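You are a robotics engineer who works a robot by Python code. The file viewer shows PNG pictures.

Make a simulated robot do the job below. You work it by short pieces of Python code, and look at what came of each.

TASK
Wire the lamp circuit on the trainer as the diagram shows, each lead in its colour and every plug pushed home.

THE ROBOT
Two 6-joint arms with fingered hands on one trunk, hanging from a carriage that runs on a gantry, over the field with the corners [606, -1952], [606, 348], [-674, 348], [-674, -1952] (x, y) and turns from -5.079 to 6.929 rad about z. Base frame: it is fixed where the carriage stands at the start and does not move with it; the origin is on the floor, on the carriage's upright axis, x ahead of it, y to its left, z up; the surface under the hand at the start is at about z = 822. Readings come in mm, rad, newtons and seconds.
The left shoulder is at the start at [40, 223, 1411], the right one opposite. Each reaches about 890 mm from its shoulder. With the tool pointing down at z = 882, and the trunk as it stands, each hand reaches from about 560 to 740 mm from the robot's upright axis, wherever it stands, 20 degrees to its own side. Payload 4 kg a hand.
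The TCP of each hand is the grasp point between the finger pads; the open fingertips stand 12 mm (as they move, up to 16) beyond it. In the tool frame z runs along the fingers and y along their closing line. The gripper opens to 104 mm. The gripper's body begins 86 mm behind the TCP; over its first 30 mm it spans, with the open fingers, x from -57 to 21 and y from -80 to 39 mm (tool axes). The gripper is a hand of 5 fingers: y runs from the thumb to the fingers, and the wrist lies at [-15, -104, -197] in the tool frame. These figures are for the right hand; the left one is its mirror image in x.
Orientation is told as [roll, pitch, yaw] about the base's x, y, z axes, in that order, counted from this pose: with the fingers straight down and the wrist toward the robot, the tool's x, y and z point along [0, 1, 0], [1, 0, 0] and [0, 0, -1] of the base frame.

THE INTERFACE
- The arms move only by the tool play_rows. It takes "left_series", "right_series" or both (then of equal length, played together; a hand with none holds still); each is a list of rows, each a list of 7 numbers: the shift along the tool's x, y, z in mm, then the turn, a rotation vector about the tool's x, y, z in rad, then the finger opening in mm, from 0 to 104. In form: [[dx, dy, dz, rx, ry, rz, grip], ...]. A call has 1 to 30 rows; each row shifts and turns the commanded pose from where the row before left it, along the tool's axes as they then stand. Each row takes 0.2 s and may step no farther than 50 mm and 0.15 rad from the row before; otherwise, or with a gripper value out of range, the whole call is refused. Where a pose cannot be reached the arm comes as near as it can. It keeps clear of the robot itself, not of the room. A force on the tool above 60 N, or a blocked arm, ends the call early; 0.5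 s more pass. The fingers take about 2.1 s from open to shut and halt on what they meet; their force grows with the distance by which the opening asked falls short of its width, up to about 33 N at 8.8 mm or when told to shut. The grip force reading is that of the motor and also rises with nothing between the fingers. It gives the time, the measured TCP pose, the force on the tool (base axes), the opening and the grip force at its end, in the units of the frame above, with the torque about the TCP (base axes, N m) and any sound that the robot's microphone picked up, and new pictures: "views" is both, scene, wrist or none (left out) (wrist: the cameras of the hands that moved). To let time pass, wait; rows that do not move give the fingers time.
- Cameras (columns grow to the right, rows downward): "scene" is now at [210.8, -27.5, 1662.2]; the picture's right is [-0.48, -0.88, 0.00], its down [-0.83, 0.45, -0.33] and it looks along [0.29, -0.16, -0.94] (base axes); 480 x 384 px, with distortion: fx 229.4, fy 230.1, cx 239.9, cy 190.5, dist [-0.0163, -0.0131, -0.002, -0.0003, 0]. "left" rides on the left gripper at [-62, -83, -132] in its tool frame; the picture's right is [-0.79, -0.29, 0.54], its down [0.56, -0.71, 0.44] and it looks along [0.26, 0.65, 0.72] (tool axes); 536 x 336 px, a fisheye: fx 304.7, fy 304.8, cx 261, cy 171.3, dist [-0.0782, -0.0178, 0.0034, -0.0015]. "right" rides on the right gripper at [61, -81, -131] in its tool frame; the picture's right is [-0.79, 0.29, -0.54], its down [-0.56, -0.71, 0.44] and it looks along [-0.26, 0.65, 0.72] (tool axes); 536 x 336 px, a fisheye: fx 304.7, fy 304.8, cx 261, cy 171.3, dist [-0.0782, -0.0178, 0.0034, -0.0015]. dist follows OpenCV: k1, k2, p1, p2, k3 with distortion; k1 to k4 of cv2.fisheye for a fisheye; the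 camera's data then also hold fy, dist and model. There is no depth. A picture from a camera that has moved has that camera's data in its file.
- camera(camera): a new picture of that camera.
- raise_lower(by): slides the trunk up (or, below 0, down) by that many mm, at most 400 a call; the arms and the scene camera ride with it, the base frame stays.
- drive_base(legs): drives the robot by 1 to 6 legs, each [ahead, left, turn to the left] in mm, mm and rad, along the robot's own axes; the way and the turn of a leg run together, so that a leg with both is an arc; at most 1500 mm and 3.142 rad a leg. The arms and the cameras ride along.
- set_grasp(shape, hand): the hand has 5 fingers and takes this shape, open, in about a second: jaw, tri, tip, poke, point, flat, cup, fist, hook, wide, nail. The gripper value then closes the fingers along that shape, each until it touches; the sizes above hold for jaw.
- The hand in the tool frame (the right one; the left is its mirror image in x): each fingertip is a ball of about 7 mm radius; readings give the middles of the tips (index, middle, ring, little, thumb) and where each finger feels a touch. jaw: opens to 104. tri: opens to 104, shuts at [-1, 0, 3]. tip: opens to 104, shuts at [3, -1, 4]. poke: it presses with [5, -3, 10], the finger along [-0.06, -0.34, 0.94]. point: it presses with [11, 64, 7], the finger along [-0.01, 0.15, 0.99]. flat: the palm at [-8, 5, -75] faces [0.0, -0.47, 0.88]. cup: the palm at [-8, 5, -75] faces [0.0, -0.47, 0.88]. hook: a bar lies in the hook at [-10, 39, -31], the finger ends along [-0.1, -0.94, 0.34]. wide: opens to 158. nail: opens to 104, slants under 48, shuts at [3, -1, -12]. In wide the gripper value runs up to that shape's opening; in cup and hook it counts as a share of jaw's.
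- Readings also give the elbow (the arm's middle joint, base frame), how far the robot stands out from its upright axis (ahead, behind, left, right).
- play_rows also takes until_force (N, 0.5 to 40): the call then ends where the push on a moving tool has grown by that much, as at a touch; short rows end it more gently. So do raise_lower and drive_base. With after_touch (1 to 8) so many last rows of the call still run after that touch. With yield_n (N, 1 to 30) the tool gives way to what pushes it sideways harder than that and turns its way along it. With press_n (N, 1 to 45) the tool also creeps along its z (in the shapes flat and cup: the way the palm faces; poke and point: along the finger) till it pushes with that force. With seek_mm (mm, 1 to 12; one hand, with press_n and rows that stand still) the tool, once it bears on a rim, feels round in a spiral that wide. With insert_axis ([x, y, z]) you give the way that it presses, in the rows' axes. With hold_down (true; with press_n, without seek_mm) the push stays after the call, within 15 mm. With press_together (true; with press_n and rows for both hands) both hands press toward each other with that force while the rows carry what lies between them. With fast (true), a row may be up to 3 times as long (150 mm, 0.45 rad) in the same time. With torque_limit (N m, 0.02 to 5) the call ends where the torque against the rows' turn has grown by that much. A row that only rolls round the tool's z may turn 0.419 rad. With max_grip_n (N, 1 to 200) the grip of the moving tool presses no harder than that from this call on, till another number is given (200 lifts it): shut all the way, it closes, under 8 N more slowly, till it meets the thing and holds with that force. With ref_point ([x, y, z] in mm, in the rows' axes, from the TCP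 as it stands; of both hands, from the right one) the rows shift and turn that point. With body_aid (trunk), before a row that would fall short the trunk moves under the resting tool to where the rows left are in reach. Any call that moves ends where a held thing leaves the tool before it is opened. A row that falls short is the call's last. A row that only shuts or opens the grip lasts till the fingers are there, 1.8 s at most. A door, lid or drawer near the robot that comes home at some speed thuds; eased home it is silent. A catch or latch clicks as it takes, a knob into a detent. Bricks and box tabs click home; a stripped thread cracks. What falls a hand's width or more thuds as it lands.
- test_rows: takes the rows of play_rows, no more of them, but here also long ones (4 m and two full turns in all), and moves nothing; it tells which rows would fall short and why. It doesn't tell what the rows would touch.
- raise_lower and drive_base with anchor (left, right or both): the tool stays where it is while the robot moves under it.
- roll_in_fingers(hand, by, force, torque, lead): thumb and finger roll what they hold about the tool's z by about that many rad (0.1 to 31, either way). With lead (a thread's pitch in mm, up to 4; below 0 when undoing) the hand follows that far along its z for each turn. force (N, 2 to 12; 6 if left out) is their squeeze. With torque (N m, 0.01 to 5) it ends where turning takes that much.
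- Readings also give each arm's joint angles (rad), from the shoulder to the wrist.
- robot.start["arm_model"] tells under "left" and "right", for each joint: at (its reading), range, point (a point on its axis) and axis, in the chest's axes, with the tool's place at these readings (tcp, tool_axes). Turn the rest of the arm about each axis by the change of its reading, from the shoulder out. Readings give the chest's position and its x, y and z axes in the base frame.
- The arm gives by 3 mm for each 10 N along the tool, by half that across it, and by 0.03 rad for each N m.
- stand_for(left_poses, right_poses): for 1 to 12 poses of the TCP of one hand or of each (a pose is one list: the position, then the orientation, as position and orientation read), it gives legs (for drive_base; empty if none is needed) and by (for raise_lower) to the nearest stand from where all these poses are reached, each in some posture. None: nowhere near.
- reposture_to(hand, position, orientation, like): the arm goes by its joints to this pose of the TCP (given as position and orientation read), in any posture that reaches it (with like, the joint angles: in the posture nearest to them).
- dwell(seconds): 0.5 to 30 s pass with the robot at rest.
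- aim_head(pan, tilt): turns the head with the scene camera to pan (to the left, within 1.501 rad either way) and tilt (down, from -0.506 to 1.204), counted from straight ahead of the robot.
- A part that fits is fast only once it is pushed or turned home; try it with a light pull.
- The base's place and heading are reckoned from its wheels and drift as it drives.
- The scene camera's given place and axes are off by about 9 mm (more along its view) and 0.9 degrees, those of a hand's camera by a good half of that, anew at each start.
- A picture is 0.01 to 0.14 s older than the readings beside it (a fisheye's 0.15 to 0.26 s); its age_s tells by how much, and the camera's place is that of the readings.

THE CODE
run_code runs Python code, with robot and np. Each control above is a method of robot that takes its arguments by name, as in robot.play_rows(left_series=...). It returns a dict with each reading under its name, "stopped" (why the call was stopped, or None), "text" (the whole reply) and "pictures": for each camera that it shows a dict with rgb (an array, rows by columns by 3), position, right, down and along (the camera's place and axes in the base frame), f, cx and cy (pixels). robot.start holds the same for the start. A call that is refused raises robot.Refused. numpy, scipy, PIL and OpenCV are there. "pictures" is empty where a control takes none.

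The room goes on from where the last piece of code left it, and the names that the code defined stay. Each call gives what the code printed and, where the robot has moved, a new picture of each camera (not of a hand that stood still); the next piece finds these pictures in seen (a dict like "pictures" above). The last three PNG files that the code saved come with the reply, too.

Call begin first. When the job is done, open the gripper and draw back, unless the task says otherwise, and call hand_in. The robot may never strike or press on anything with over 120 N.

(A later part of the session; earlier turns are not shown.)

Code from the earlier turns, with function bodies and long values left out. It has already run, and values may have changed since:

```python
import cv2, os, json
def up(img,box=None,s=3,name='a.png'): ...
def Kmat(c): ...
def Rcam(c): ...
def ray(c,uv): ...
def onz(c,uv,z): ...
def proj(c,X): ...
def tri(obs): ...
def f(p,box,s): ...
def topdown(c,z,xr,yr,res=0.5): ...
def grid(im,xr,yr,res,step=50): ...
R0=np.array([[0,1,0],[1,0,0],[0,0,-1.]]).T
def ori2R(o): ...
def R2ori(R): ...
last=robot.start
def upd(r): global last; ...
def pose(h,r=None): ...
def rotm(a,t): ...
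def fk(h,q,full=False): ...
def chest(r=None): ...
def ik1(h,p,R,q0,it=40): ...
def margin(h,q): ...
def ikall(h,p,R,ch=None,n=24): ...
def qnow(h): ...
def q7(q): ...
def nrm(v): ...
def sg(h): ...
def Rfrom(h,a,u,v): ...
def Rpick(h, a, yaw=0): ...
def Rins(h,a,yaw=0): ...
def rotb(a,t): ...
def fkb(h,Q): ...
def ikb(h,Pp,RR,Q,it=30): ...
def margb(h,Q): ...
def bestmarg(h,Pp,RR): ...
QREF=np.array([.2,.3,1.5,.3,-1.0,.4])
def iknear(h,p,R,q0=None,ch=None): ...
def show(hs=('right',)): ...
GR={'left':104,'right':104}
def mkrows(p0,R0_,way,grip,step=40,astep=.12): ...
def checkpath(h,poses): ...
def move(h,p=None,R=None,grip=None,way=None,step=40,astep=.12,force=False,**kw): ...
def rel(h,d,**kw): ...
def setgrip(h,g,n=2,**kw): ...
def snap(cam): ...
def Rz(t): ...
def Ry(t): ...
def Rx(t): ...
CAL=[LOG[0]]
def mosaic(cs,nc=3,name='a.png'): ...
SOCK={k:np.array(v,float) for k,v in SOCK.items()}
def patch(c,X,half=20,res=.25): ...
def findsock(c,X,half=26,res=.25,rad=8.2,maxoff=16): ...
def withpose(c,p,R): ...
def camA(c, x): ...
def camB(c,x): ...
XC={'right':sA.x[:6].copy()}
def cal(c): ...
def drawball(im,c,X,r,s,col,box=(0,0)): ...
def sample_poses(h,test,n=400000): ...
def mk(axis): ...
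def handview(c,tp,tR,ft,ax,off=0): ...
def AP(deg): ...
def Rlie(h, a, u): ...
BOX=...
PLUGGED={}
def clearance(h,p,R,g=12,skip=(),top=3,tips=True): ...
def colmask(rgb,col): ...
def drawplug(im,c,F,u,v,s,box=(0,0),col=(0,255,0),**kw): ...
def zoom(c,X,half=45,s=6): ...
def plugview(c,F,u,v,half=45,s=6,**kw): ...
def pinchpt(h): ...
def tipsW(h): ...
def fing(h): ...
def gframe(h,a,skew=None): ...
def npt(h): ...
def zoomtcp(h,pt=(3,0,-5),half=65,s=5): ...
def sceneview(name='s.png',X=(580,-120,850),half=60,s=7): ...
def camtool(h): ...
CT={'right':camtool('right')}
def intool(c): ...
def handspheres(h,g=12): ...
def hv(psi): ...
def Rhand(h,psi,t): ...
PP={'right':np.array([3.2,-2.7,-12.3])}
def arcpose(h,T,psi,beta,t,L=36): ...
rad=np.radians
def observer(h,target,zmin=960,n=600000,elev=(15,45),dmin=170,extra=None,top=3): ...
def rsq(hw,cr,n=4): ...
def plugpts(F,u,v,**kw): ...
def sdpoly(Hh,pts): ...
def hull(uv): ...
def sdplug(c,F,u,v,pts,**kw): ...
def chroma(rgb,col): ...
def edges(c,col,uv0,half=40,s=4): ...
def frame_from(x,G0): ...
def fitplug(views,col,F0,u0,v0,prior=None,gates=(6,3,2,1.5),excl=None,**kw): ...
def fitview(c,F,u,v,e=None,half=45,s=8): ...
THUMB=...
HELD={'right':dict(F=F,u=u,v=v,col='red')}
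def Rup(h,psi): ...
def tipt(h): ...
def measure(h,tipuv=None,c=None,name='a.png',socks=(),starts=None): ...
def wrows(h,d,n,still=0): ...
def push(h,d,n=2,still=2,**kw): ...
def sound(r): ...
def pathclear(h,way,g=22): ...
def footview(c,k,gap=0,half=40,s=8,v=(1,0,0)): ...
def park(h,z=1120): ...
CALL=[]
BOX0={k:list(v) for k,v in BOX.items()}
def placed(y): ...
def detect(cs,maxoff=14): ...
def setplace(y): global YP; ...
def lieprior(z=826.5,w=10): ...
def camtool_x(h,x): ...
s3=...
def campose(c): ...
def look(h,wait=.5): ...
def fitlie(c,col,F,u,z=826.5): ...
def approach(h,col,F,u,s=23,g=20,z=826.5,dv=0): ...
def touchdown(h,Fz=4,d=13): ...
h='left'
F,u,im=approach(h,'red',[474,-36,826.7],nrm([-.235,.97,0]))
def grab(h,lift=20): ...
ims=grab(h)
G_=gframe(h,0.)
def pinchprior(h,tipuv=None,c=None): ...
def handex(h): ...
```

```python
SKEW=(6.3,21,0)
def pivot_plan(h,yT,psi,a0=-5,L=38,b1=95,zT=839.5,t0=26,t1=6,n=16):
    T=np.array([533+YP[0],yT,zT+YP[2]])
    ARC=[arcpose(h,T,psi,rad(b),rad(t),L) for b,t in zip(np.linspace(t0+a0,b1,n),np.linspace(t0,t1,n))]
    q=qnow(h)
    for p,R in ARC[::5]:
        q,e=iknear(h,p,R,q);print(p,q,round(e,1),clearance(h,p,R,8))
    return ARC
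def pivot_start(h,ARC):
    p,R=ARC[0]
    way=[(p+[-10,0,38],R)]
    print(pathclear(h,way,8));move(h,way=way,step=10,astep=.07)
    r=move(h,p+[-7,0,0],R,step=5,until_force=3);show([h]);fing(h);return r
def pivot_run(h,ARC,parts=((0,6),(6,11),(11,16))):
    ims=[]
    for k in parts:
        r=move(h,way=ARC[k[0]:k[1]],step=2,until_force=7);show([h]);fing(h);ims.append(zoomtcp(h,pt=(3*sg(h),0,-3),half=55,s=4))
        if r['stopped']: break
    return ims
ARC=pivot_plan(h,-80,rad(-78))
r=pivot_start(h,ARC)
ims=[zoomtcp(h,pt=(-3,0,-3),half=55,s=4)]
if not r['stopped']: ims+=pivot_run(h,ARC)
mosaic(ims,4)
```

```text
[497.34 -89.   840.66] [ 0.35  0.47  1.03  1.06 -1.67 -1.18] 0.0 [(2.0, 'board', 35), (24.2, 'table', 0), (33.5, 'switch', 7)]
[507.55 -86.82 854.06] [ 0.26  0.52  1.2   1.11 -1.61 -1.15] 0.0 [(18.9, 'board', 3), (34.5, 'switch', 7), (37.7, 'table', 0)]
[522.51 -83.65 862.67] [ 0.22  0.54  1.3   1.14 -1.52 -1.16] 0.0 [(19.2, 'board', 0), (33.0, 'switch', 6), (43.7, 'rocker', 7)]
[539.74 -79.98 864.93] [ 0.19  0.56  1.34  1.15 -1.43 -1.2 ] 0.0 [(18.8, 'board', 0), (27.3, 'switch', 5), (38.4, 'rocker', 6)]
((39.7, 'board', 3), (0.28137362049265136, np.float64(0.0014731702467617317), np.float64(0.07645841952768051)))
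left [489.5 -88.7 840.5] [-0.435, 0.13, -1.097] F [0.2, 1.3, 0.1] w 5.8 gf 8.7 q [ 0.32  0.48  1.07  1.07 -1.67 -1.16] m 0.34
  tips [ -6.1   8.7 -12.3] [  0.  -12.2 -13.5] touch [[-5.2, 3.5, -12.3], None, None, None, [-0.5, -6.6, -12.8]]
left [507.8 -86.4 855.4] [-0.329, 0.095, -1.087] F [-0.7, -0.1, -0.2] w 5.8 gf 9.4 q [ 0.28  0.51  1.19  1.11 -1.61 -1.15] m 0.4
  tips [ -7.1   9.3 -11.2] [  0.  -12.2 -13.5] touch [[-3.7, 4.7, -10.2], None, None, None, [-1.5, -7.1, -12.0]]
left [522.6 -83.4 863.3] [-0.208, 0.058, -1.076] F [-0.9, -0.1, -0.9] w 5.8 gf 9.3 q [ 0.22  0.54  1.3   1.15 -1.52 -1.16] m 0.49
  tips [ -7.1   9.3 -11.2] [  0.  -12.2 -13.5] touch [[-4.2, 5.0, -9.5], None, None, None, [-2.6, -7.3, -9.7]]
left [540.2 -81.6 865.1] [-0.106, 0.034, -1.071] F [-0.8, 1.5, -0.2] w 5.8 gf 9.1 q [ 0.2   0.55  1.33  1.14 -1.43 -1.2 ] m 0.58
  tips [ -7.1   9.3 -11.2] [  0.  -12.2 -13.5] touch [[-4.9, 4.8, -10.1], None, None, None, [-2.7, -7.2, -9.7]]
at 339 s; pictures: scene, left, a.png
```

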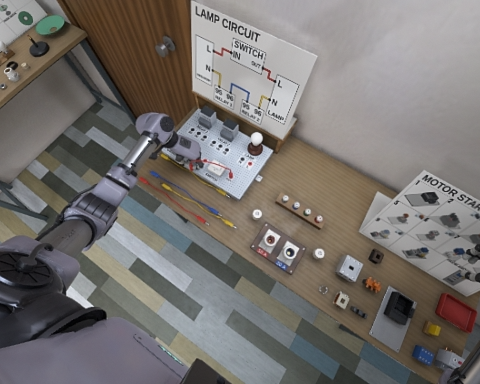

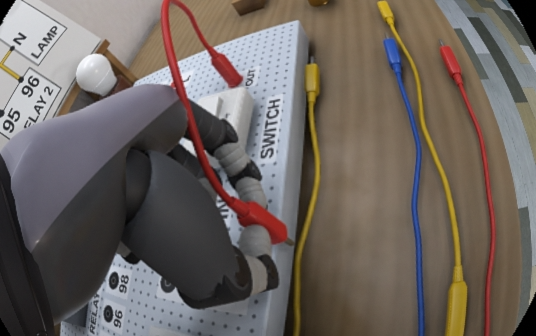

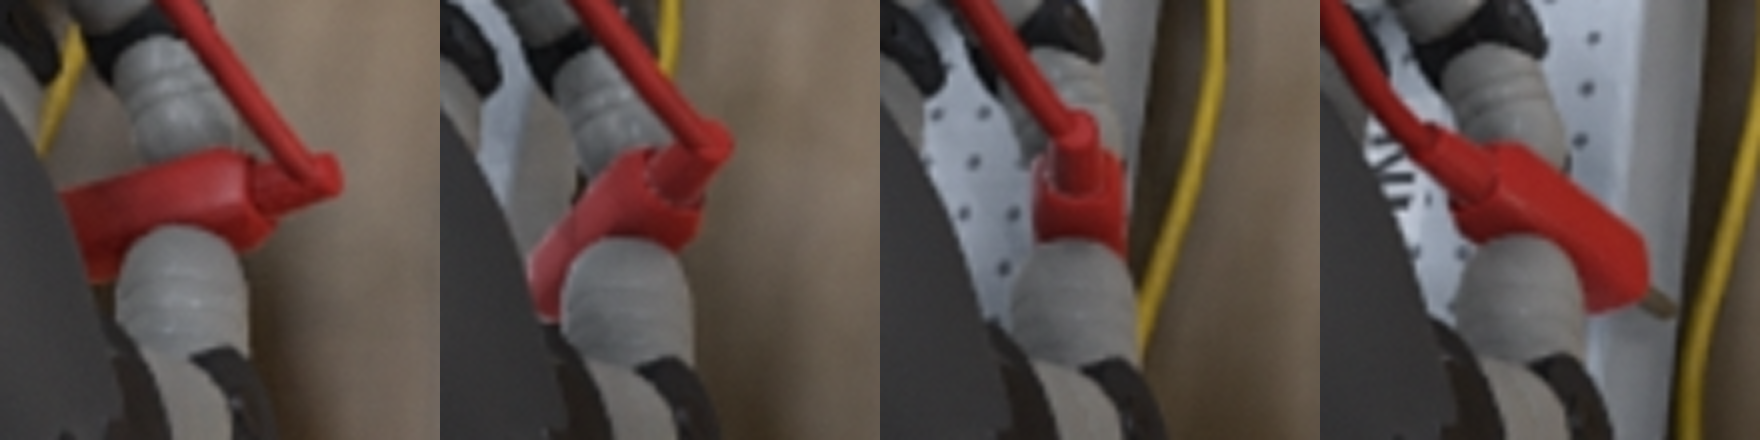

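```python
push(h,[-4,0,4]);push(h,[0,0,26],n=4)
def bulb(c):
    cc=cal(c);uv=proj(cc,[745,-237,925])[0].round().astype(int);return cc,uv
ims=[];obs=[]
for c in [CAL[0],CAL[5],CAL[6],CALL[1],CALL[4],CALL[2]]:
    cc=cal(c);im,b=zoom(cc,np.array([745,-237,895.]),65,4)
    for z,r_ in [(850.4,27),(862,27),(870,18),(893,18)]:
        th=np.linspace(0,2*np.pi,40);uv=proj(cc,np.c_[745+r_*np.cos(th),-237+r_*np.sin(th),th*0+z])
        cv2.polylines(im,[((uv-b+.5)*4-.5).round().astype(np.int32)],True,(0,255,0),1)
    drawball(im,cc,np.array([745,-237,928.]),22,4,(0,255,0),b);ims.append(im)
mosaic(ims,3)
```

```text
at 341 s; pictures: scene, left, a.png
```

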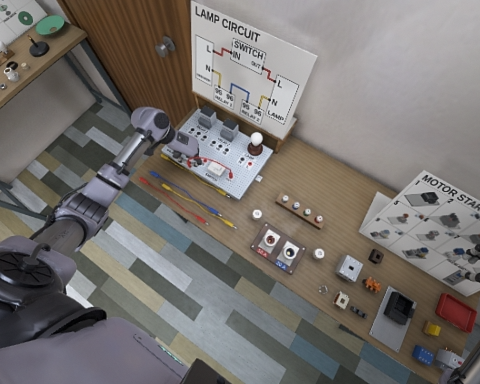

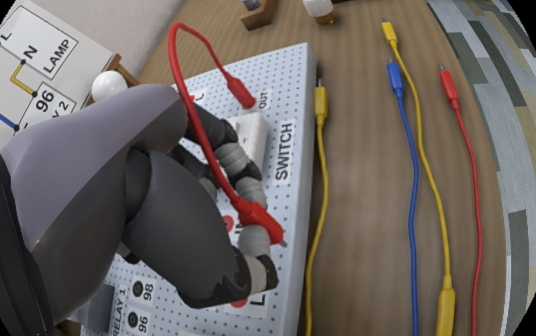

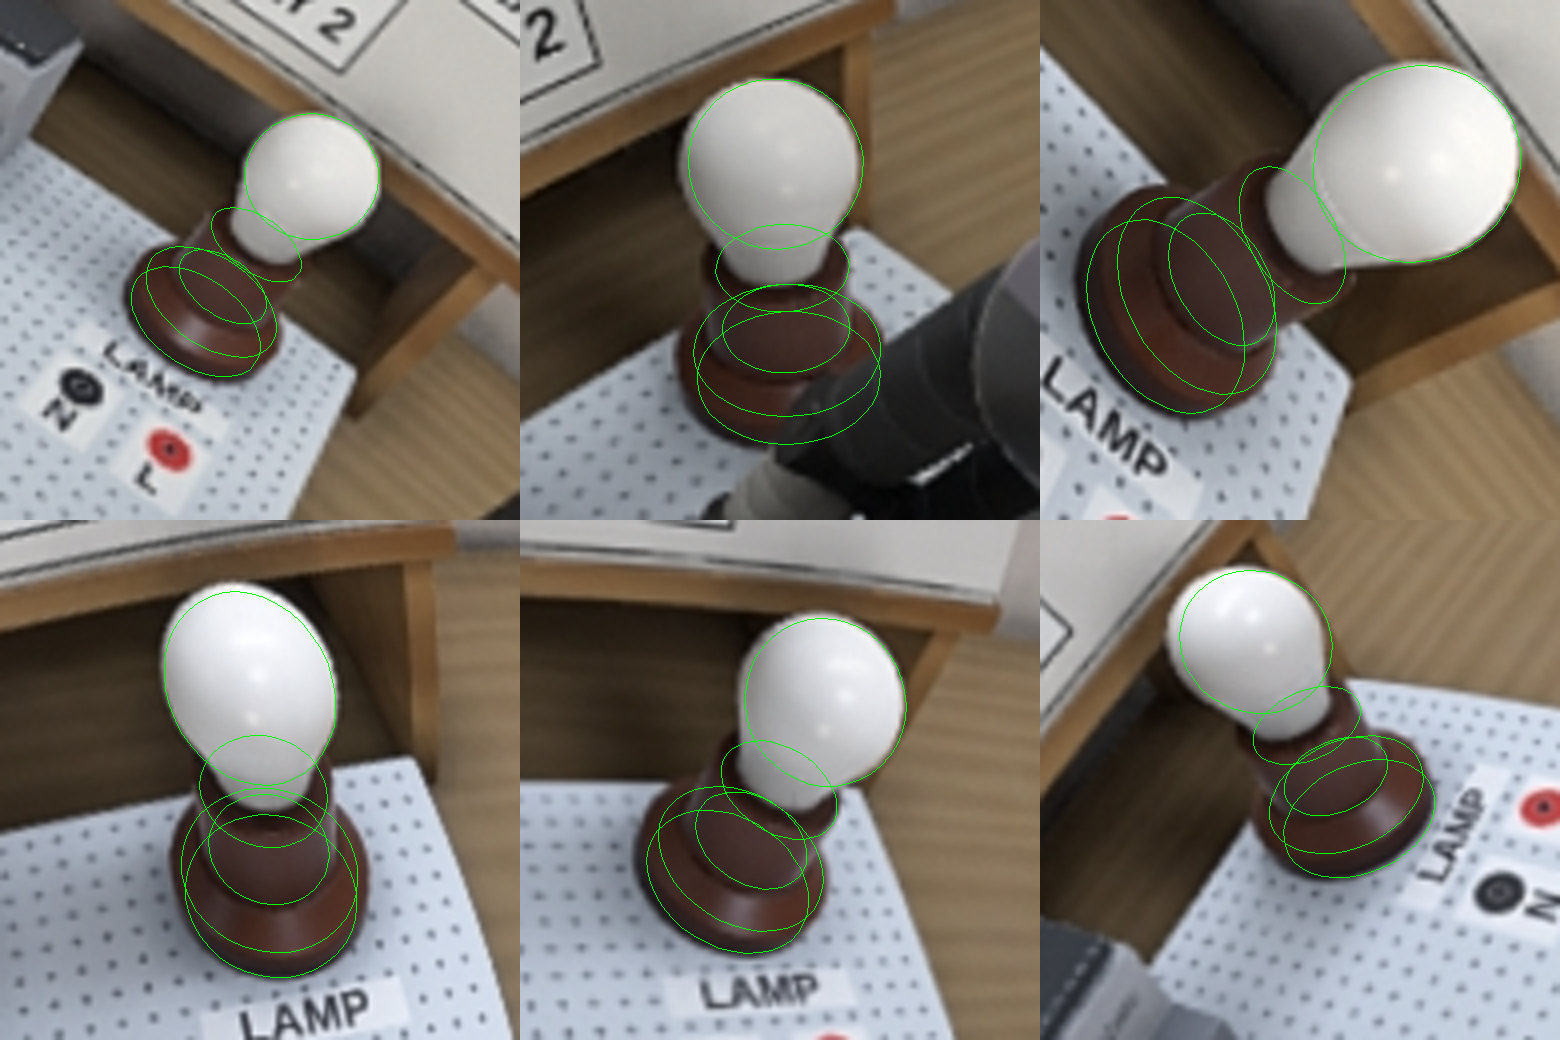

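```python
for k in ['lampa','lampb']: BOX0.pop(k,None);BOX.pop(k,None)
BOX0['diag'][0]=790;setplace(YP)
def clearance(h,p,R,g=12,skip=(),top=3,tips=True):
    S_=handspheres(h,g)
    if not tips: S_=np.delete(S_,[0,1,2,12,13,14],0)
    X=S_[:,:3]@R.T+p;out=[]
    def add(k,d):
        if k not in skip: d=d-S_[:,3];out.append((round(float(d.min()),1),k,int(d.argmin())))
    for k,b in BOX.items():
        lo=np.array(b[0::2]);hi=np.array(b[1::2]);add(k,np.linalg.norm(np.maximum(np.maximum(lo-X,X-hi),0),axis=1))
    cyl=lambda c,r,z1:np.hypot((np.linalg.norm(X[:,:2]-c[:2],axis=1)-r).clip(0),(X[:,2]-z1).clip(0))
    Lc=np.array([747.5,-236.5,928])+YP[:3]
    add('lampbase',cyl(Lc,30,866));add('lampneck',cyl(Lc,20,915));add('bulb',np.linalg.norm(X-Lc,axis=1)-23.5)
    for k in PLUGGED: add('plug_'+k,np.minimum(cyl(SOCK[k],6.8,885),cyl(SOCK[k],3.5,896)))
    return sorted(out)[:top]
def seta(h,a,s=None,off=0):
    ft=np.array(last[h+'_fingertips']);mid=(ft[0]+ft[4])/2;G_=gframe(h,rad(a));s=s or HELD[h].get('s',21)
    HELD[h].update(F=mid+s*G_[:,0],u=G_[:,0],v=G_[:,1])
seta(h,85);c=measure(h,starts=[0,-8,8,-16])
def scanpsi(h,k,psis,g=8,depth=16):
    for ps in psis:
        R=Rup(h,rad(ps));p=SOCK[k]+[0,0,-depth]-R@tipt(h);q,e=iknear(h,p,R,QREF)
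        print(ps,'m %.2f e %.0f'%(margin(h,q),e),clearance(h,p,R,g,skip=('board','table')))
scanpsi(h,'LL',range(-100,70,15))
```

```text
fit n 107 / 110 u [ 0.14 -0.03  0.99] tip [ 1.59 -2.64 27.08] s -23.8 off -0.5 | world dir [ 0.    0.07 -1.  ] tip [532.88 -78.32 865.66]
  box [220 182]
-100 m 0.46 e 25 [(-10.5, 'bulb', 47), (-7.5, 'lampneck', 46), (21.5, 'lampbase', 33)]
-85 m 0.45 e 0 [(-10.6, 'bulb', 50), (-9.0, 'lampneck', 42), (20.7, 'lampbase', 33)]
-70 m 0.53 e 0 [(-20.3, 'bulb', 50), (-9.0, 'lampneck', 43), (21.0, 'lampbase', 33)]
-55 m 0.52 e 0 [(-13.7, 'bulb', 51), (-9.0, 'lampneck', 44), (21.8, 'lampbase', 34)]
-40 m 0.48 e 0 [(-2.9, 'bulb', 51), (2.7, 'lampneck', 44), (22.0, 'lampbase', 26)]
-25 m 0.42 e 0 [(6.7, 'bulb', 56), (9.1, 'lampneck', 7), (17.4, 'lampbase', 3)]
-10 m 0.35 e 0 [(1.5, 'lampneck', 7), (1.6, 'bulb', 9), (14.5, 'lampbase', 3)]
5 m 0.29 e 0 [(-0.6, 'lampneck', 7), (0.4, 'bulb', 9), (13.5, 'lampbase', 3)]
20 m 0.24 e 0 [(4.0, 'lampneck', 7), (4.6, 'bulb', 9), (14.4, 'lampbase', 3)]
35 m 0.20 e 0 [(12.4, 'bulb', 9), (13.0, 'lampneck', 7), (17.1, 'lampbase', 3)]
50 m 0.18 e 0 [(21.6, 'lampbase', 3), (21.8, 'bulb', 10), (23.6, 'lampneck', 7)]
65 m 0.16 e 0 [(26.4, 'lampbase', 1), (29.5, 'plug_OUT', 43), (31.2, 'bulb', 10)]
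at 341 s; pictures: scene, a.png
```

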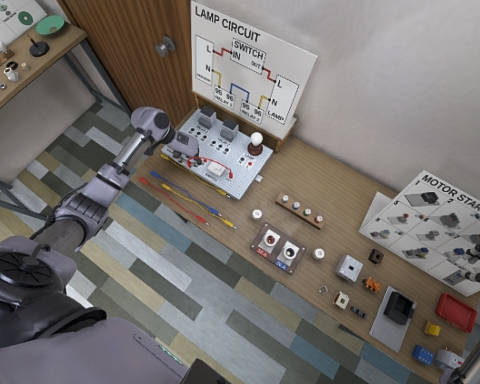

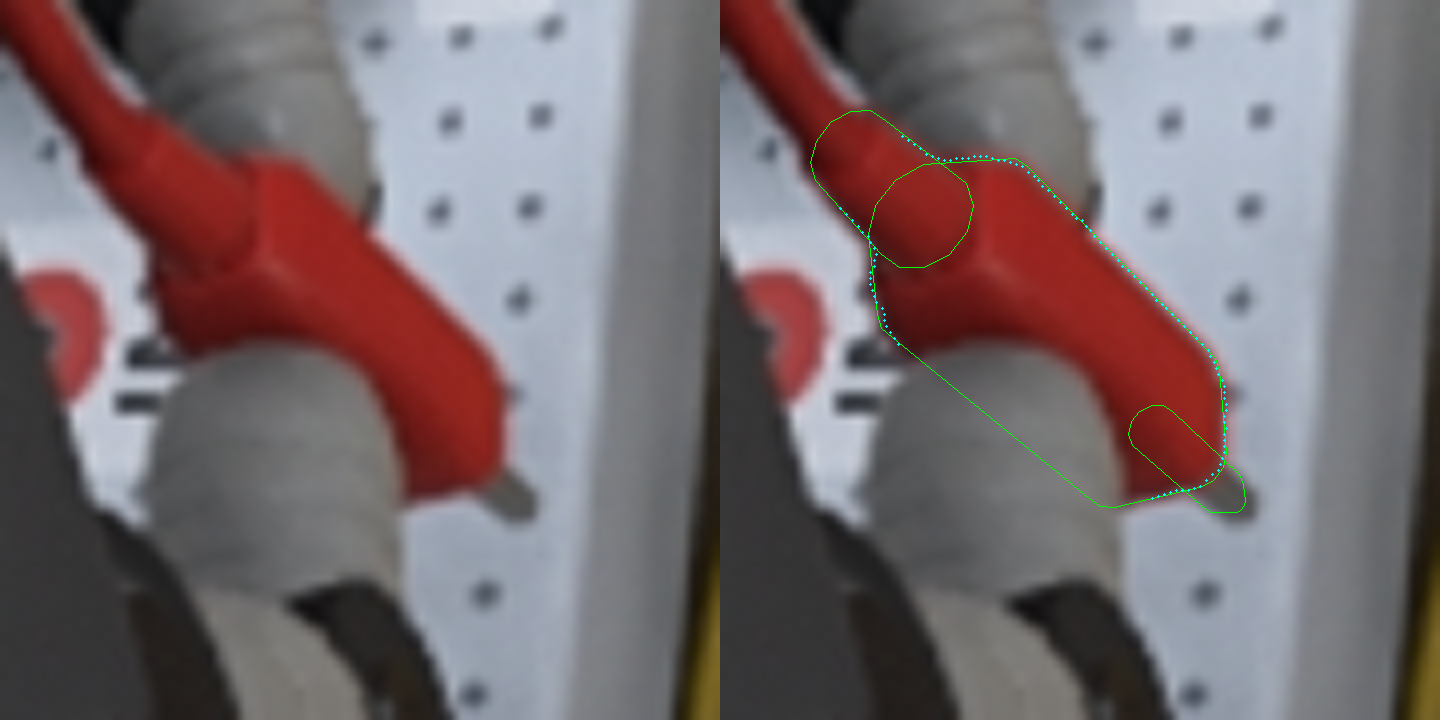

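```python
def tippose(h,X,psi):
    R=Rup(h,rad(psi));return np.array(X,float)-R@tipt(h),R
way=[tippose(h,[570,-90,890],-70),tippose(h,[650,-150,895],-50),tippose(h,[668,-225,890],-32),tippose(h,SOCK['LL']+[-3,0,22],-27)]
print(pathclear(h,way,8))
r=move(h,way=way,step=8,astep=.06,until_force=3);show([h]);fing(h)
c=measure(h,socks=['LL','LN'],starts=[0,-8,8]);sceneview()
```

```text
((10.6, 'bulb', 35), (0.4301929675911428, np.float64(0.0006775732963107072), np.float64(0.057982496814656004)))
left [ 679.7 -252.2  899.4] [-0.145, -0.029, -0.199] F [-0.3, 0.1, -0.3] w 5.7 gf 8.9 q [ 0.3   0.03  1.43  0.3  -1.09 -0.2 ] m 0.43
  tips [ -7.1   9.3 -11.2] [  0.  -12.2 -13.5] touch [[-4.5, 5.1, -10.4], None, None, None, [-1.8, -6.6, -10.0]]
fit n 112 / 113 u [ 0.14 -0.03  0.99] tip [ 1.92 -2.61 26.88] s -23.6 off -0.2 | world dir [ 0. -0. -1.] tip [ 677.5  -255.18  871.93]
   LL True [-0.3  -0.08  0.  ] 0.96
   LN False [-0.2   8.45  0.  ] 0.38
  box [219 182]
at 353 s; pictures: scene, left, a.png, s.png
```

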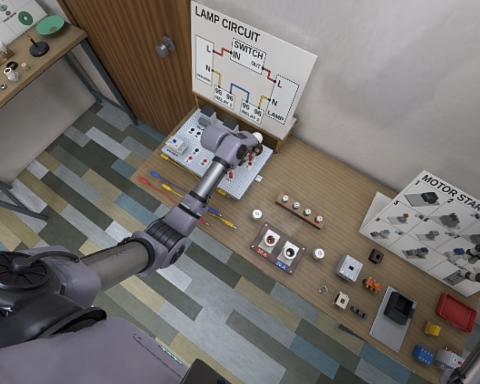

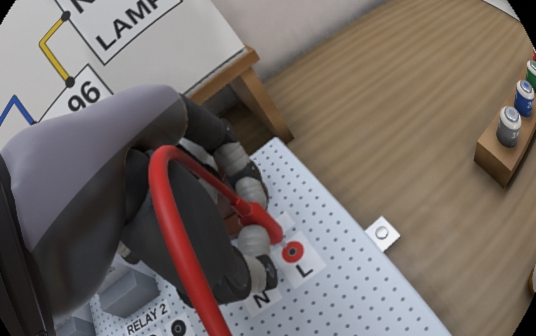

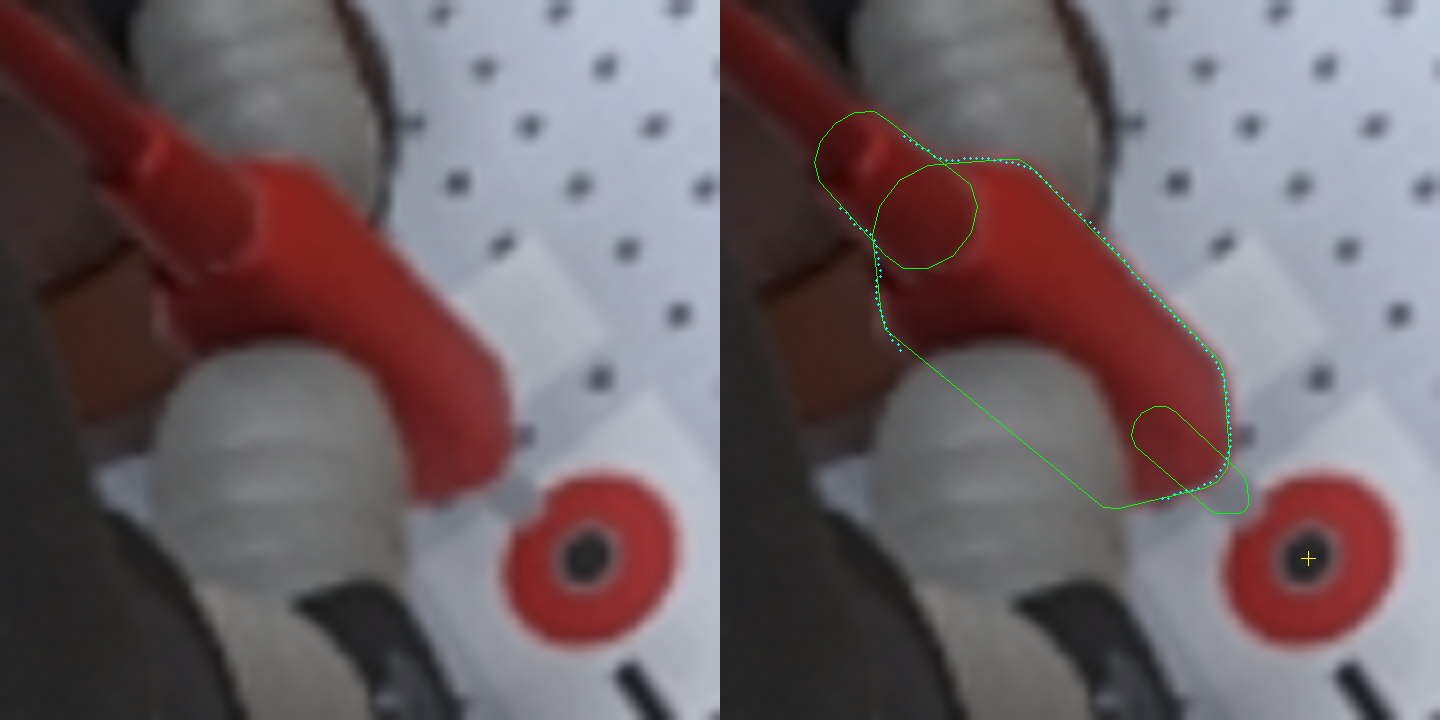

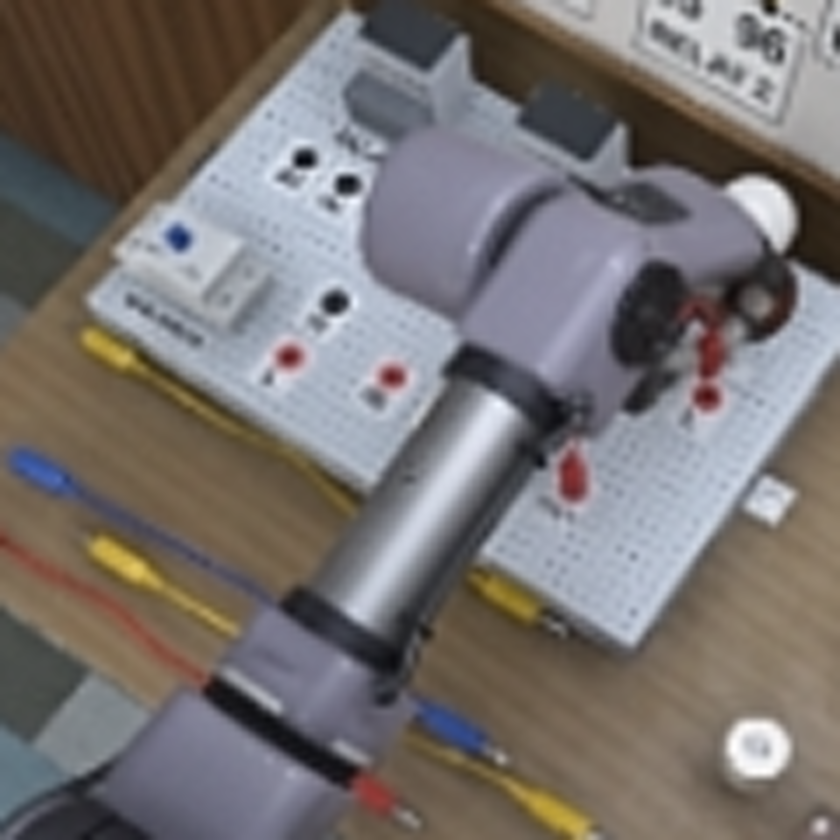

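```python
def tipworld(c):
    pw,Rw=campose(c);return pw+Rw@tipt(c['cam'])
def sockseen(c,k):
    ok,uv,Xn,sc,err,rr=findsock(cal(c),SOCK[k],maxoff=5)
    return Xn if sc>.8 else SOCK[k].copy()
d=sockseen(c,'LL')+[0,0,4.5]-tipworld(c);print(d)
r=push(h,d,n=6,still=1,until_force=3);show([h])
c=look(h);cc=cal(c);ct=intool(c)
im=fitview(ct,*[HELD[h][k] for k in 'Fuv']);raw,b=zoom(ct,HELD[h]['F']-12*HELD[h]['u'],45,8)
tw=tipworld(c);print(tw,SOCK['LL'],findsock(cc,SOCK['LL'],maxoff=5))
cv2.drawMarker(im,tuple((((proj(cc,[tw[0],tw[1],SOCK['LL'][2]])[0]-b)+.5)*8-.5).round().astype(int).tolist()),(255,255,0),0,14)
mosaic([raw,im],2)
```

```text
[  3.23   0.08 -16.57]
left [ 681.9 -253.9  881.7] [-0.145, -0.029, -0.199] F [-0.8, -0.8, 0.5] w 5.7 gf 8.8 q [ 0.3   0.03  1.37  0.31 -1.04 -0.22] m 0.43
[ 679.6  -254.32  857.56] [ 681.03 -255.02  850.86] (np.False_, array([285.37, 244.99]), array([ 682.28, -254.44,  850.86]), np.float32(0.7962641), np.float64(0.520193441140261), np.float64(8.202150786362825))
at 355 s; pictures: scene, left, a.png
```

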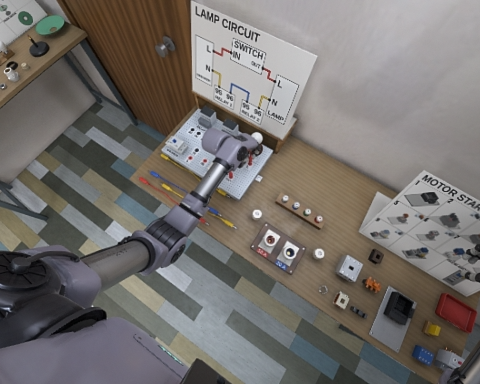

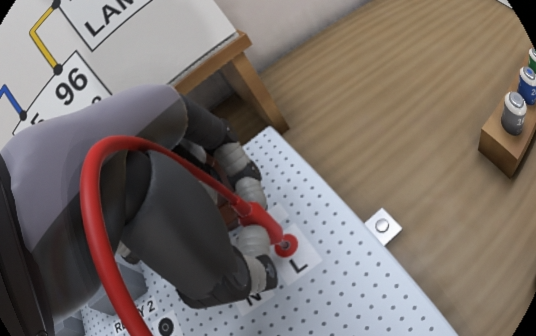

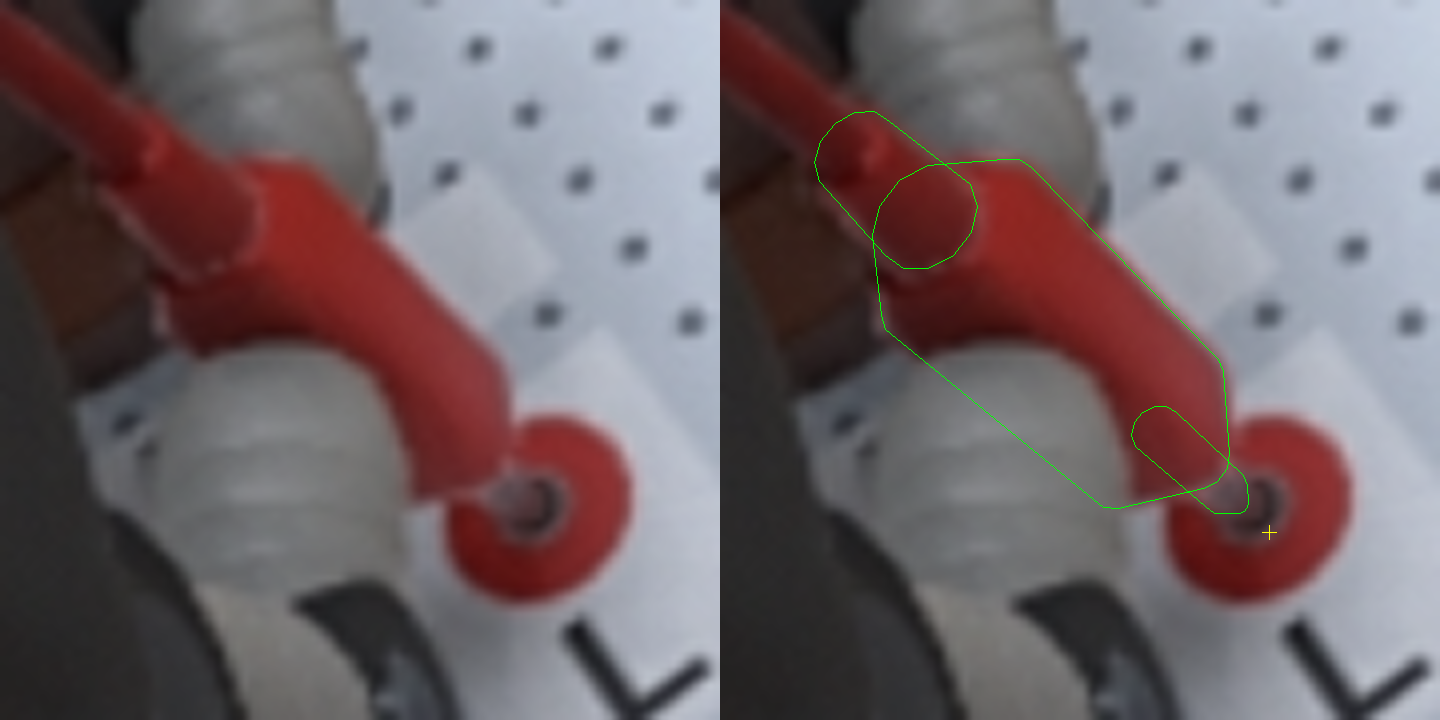

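```python
push(h,[1.0,0,0],n=1,still=1);z0=pose(h)[0][2]
r=push(h,[0,0,-18],n=18,still=0,until_force=6);show([h]);fing(h);print('went',z0-pose(h)[0][2])
mosaic([zoomtcp(h,pt=(0,0,5),half=45,s=8)],1)
```

```text
left [ 684.4 -252.4  866.8] [-0.143, -0.032, -0.198] F [-0.2, 0.5, 4.4] w 6.7 gf 8.8 q [ 0.32  0.03  1.3   0.32 -0.98 -0.24] m 0.43
  tips [ -6.9   8.7 -11.5] [  0.  -12.2 -13.5] touch [[-5.3, 5.0, -10.8], None, None, None, [-2.5, -7.3, -9.7]]
went 17.100000000000023
at 360 s; pictures: scene, left, a.png
```

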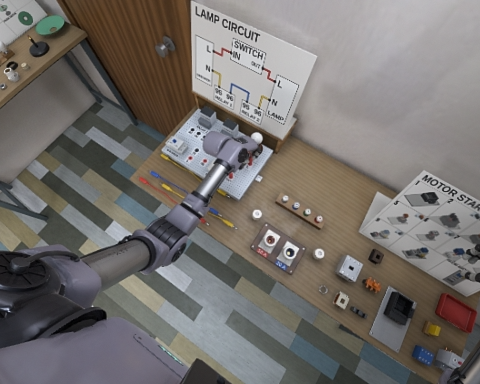

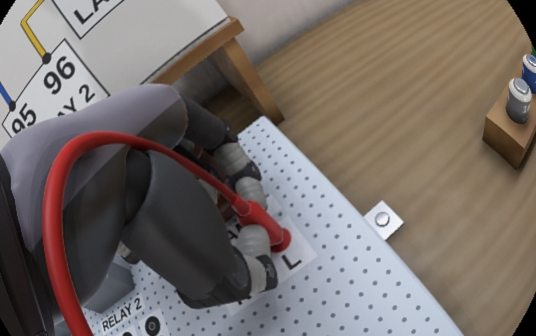

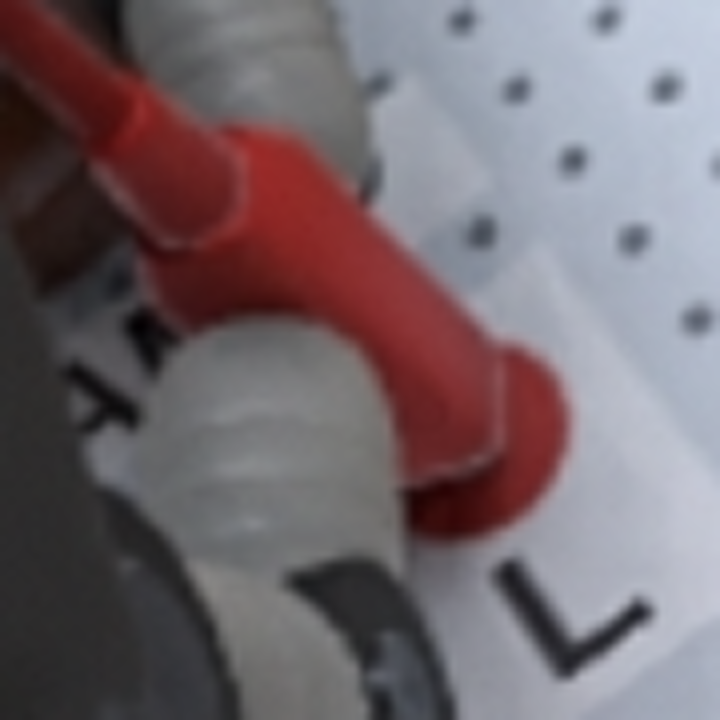

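```python
def pushhome(h,grip=30,maxdz=10,n=10,stepz=2.0):
    setgrip(h,0,4,max_grip_n=grip);show([h]);fing(h)
    ims=[zoomtcp(h,pt=(0,0,5),half=45,s=4)];z0=pose(h)[0][2];snapped=False
    for i in range(n):
        Fm=np.array(last.get(h+'_mean force') or last[h+'_contact_force'])
        r=push(h,[*(.12*Fm[:2]).clip(-.6,.6),-stepz]);dz=z0-pose(h)[0][2];sd=sound(r)
        Fz=(r.get(h+'_mean force') or r[h+'_contact_force'])[2]
        print(round(dz,1),r.get(h+'_mean force'),r[h+'_grip_width'],r[h+'_finger_force'],sd);fing(h)
        if sd: snapped=True
        if r['stopped'] or Fz>27 or dz>maxdz or snapped or last.get(h+'_touch') is None: break
    ims.append(zoomtcp(h,pt=(0,0,5),half=45,s=4));return snapped,ims
sn,ims=pushhome(h);mosaic(ims,2)
```

```text
left [ 684.1 -252.6  866.5] [-0.145, -0.032, -0.199] F [-1.3, 0.2, 3.8] w 6.0 gf 29.9 q [ 0.32  0.03  1.3   0.32 -0.98 -0.24] m 0.43
  tips [ -6.9   8.7 -11.5] [  1.1 -12.8 -12.5] touch [[-2.5, 4.7, -7.6], None, None, None, [-2.8, -8.3, -7.6]]
1.1 [-1.72, 0.67, 6.21] 6.0 29.8 []
  tips [ -6.9   8.7 -11.5] [  1.1 -12.8 -12.5] touch [[-3.0, 4.6, -8.4], None, None, None, [-3.1, -7.9, -6.7]]
1.0 [-2.45, 0.47, 8.49] 6.1 29.7 []
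  tips [ -6.9   8.7 -11.5] [  0.5 -11.8 -13.3] touch [[-2.3, 5.0, -7.9], None, None, None, [-3.2, -8.0, -6.9]]
1.7 [-4.48, 0.78, 10.95] 6.7 29.9 []
  tips [ -6.9   8.7 -11.5] [  0.5 -11.8 -13.3] touch [[-2.4, 5.5, -7.4], None, None, None, [-4.3, -7.8, -8.5]]
3.1 [-4.05, 0.93, 13.58] 7.1 29.5 []
  tips [ -6.9   8.7 -11.5] [  0.3 -12.1 -14.8] touch [[-3.1, 5.0, -8.0], None, None, None, [-4.1, -8.7, -7.9]]
6.7 [-1.57, -0.03, 9.13] 7.0 30.5 ['heard: snap']
  tips [ -6.9   8.7 -11.5] [ -0.4 -11.9 -12.7] touch [[-2.6, 5.1, -8.0], None, None, None, [-4.6, -9.0, -8.1]]
at 365 s; pictures: scene, left, a.png
```

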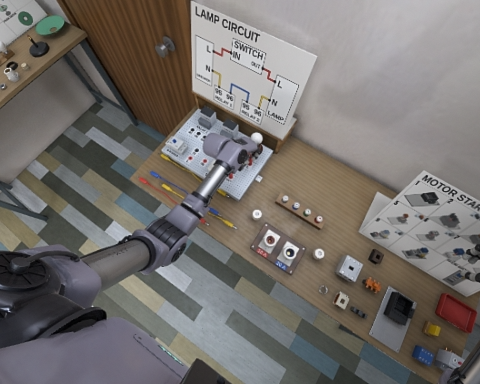

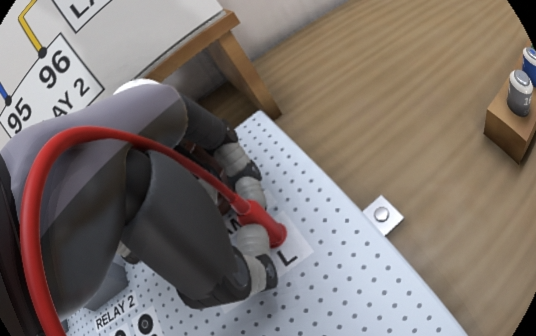

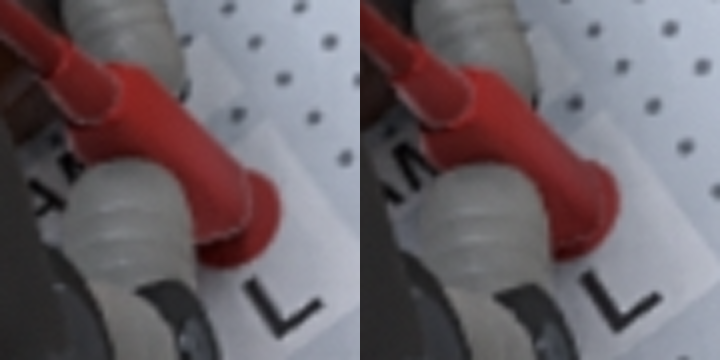

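```python
def release(h,k,g=18):
    Fz=(last.get(h+'_mean force') or last[h+'_contact_force'])[2]
    push(h,[0,0,min(5,.33*Fz)]);show([h])
    setgrip(h,g,3,max_grip_n=200);show([h]);fing(h)
release(h,'LL')
p,R=pose(h);way=[(p+[0,0,26],R),(p+[-10,4,60],R),(p+[-18,12,130],R)]
print(pathclear(h,way,18))
r=move(h,way=way,step=6,until_force=3);show([h]);PLUGGED['LL']=1
c=look(h);up(c['rgb'],None,2,'a.png');sceneview()
```

```text
left [ 683.6 -253.4  860. ] [-0.143, -0.031, -0.199] F [-0.7, 1.4, 3.9] w 6.1 gf 30.3 q [ 0.32  0.03  1.28  0.33 -0.96 -0.25] m 0.43
left [ 682.7 -252.8  857.7] [-0.144, -0.029, -0.198] F [-1.3, 0.1, 0.2] w 18.5 gf 0.1 q [ 0.32  0.03  1.27  0.33 -0.96 -0.25] m 0.43
  tips [ -6.6  15.9 -12.6] [ -0.1 -16.6 -12.9] touch [None, [13.9, 39.7, -70.4], None, None, None]
((5.3, 'bulb', 7), (0.43098891752922497, np.float64(8.319079826732351e-05), np.float64(0.038519221177362395)))
left [ 663.9 -242.1  988.6] [-0.142, -0.032, -0.199] F [0.4, -0.6, -0.2] w 18.6 gf 0.0 q [ 0.29  0.07  1.72  0.31 -1.36 -0.11] m 0.47
at 374 s; pictures: scene, left, a.png, s.png
```

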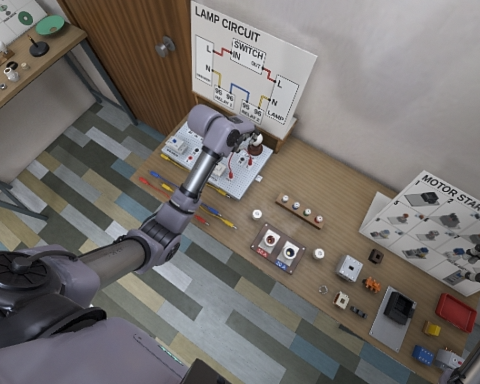

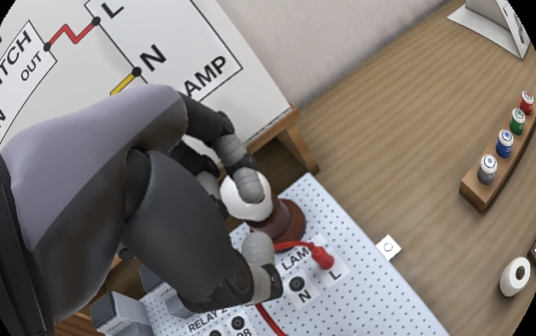

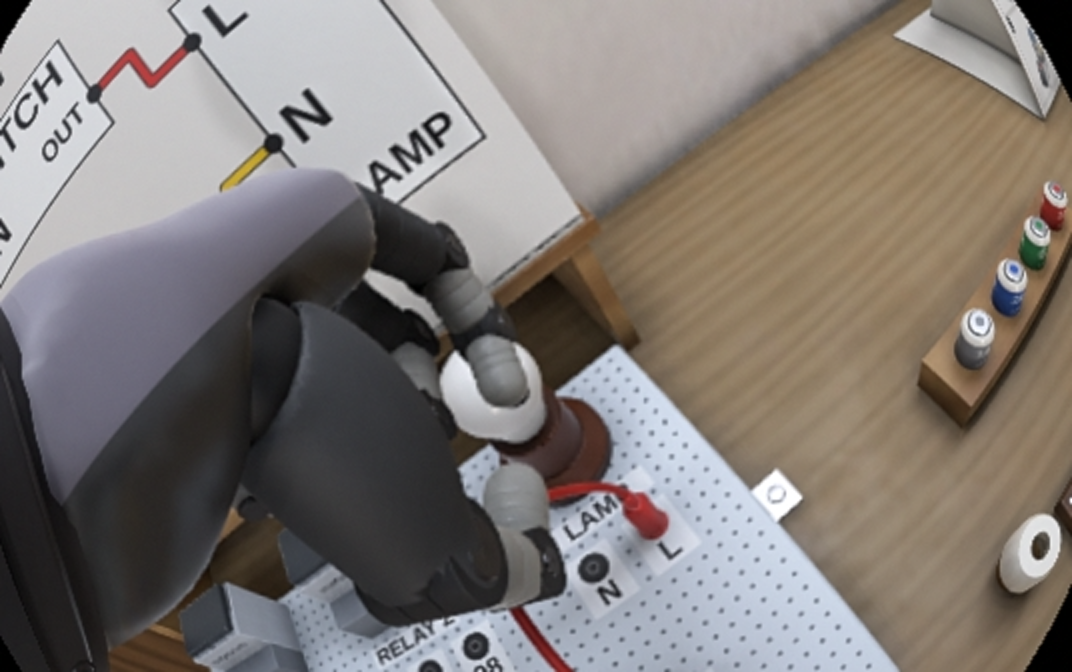

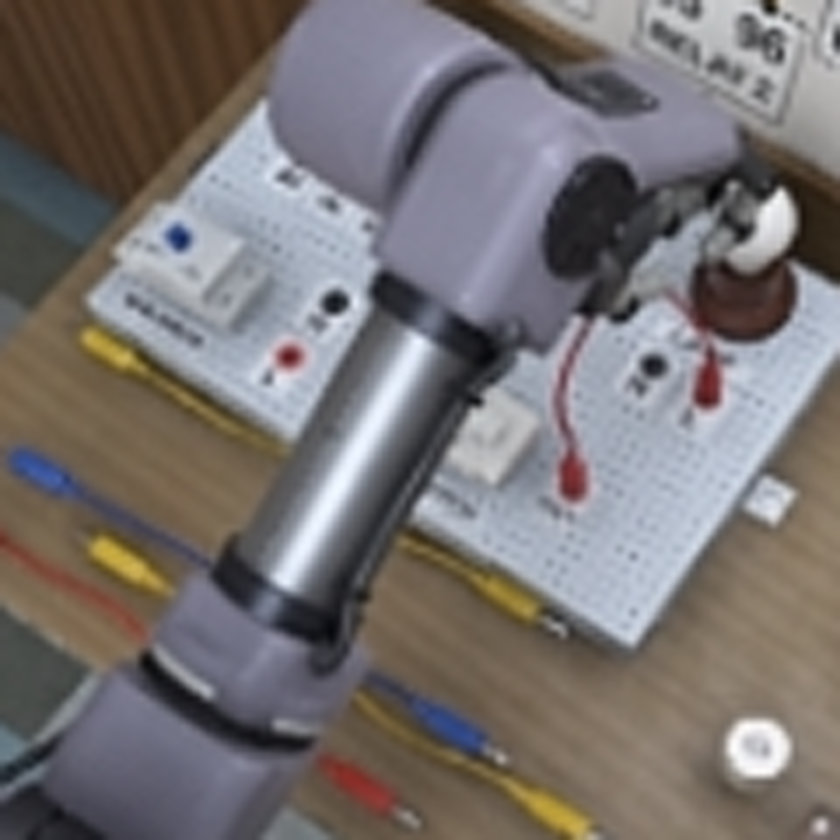

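```python
_hs2=handspheres
def handspheres(h,g=12):
    S_=_hs2(h,g);ex=[]
    for x,y,z in [(-11,31,-34),(-27,27,-39),(-43,22,-48)]:
        for t in np.linspace(0,1,4): ex.append([x*sg(h),y+1.5*t,z+(-78-z)*t,9])
    return np.vstack([S_,ex])
move(h,pose(h)[0]+[-10,10,50]);move(h,[590,-60,1010],Rz(rad(-10))@R0);c=look(h);up(c['rgb'],None,2.5,'a.png')
move(h,[530,60,930],Rz(rad(-20))@R0);c2=look(h);sceneview()
```

```text
at 379 s; pictures: scene, left, a.png, s.png
```

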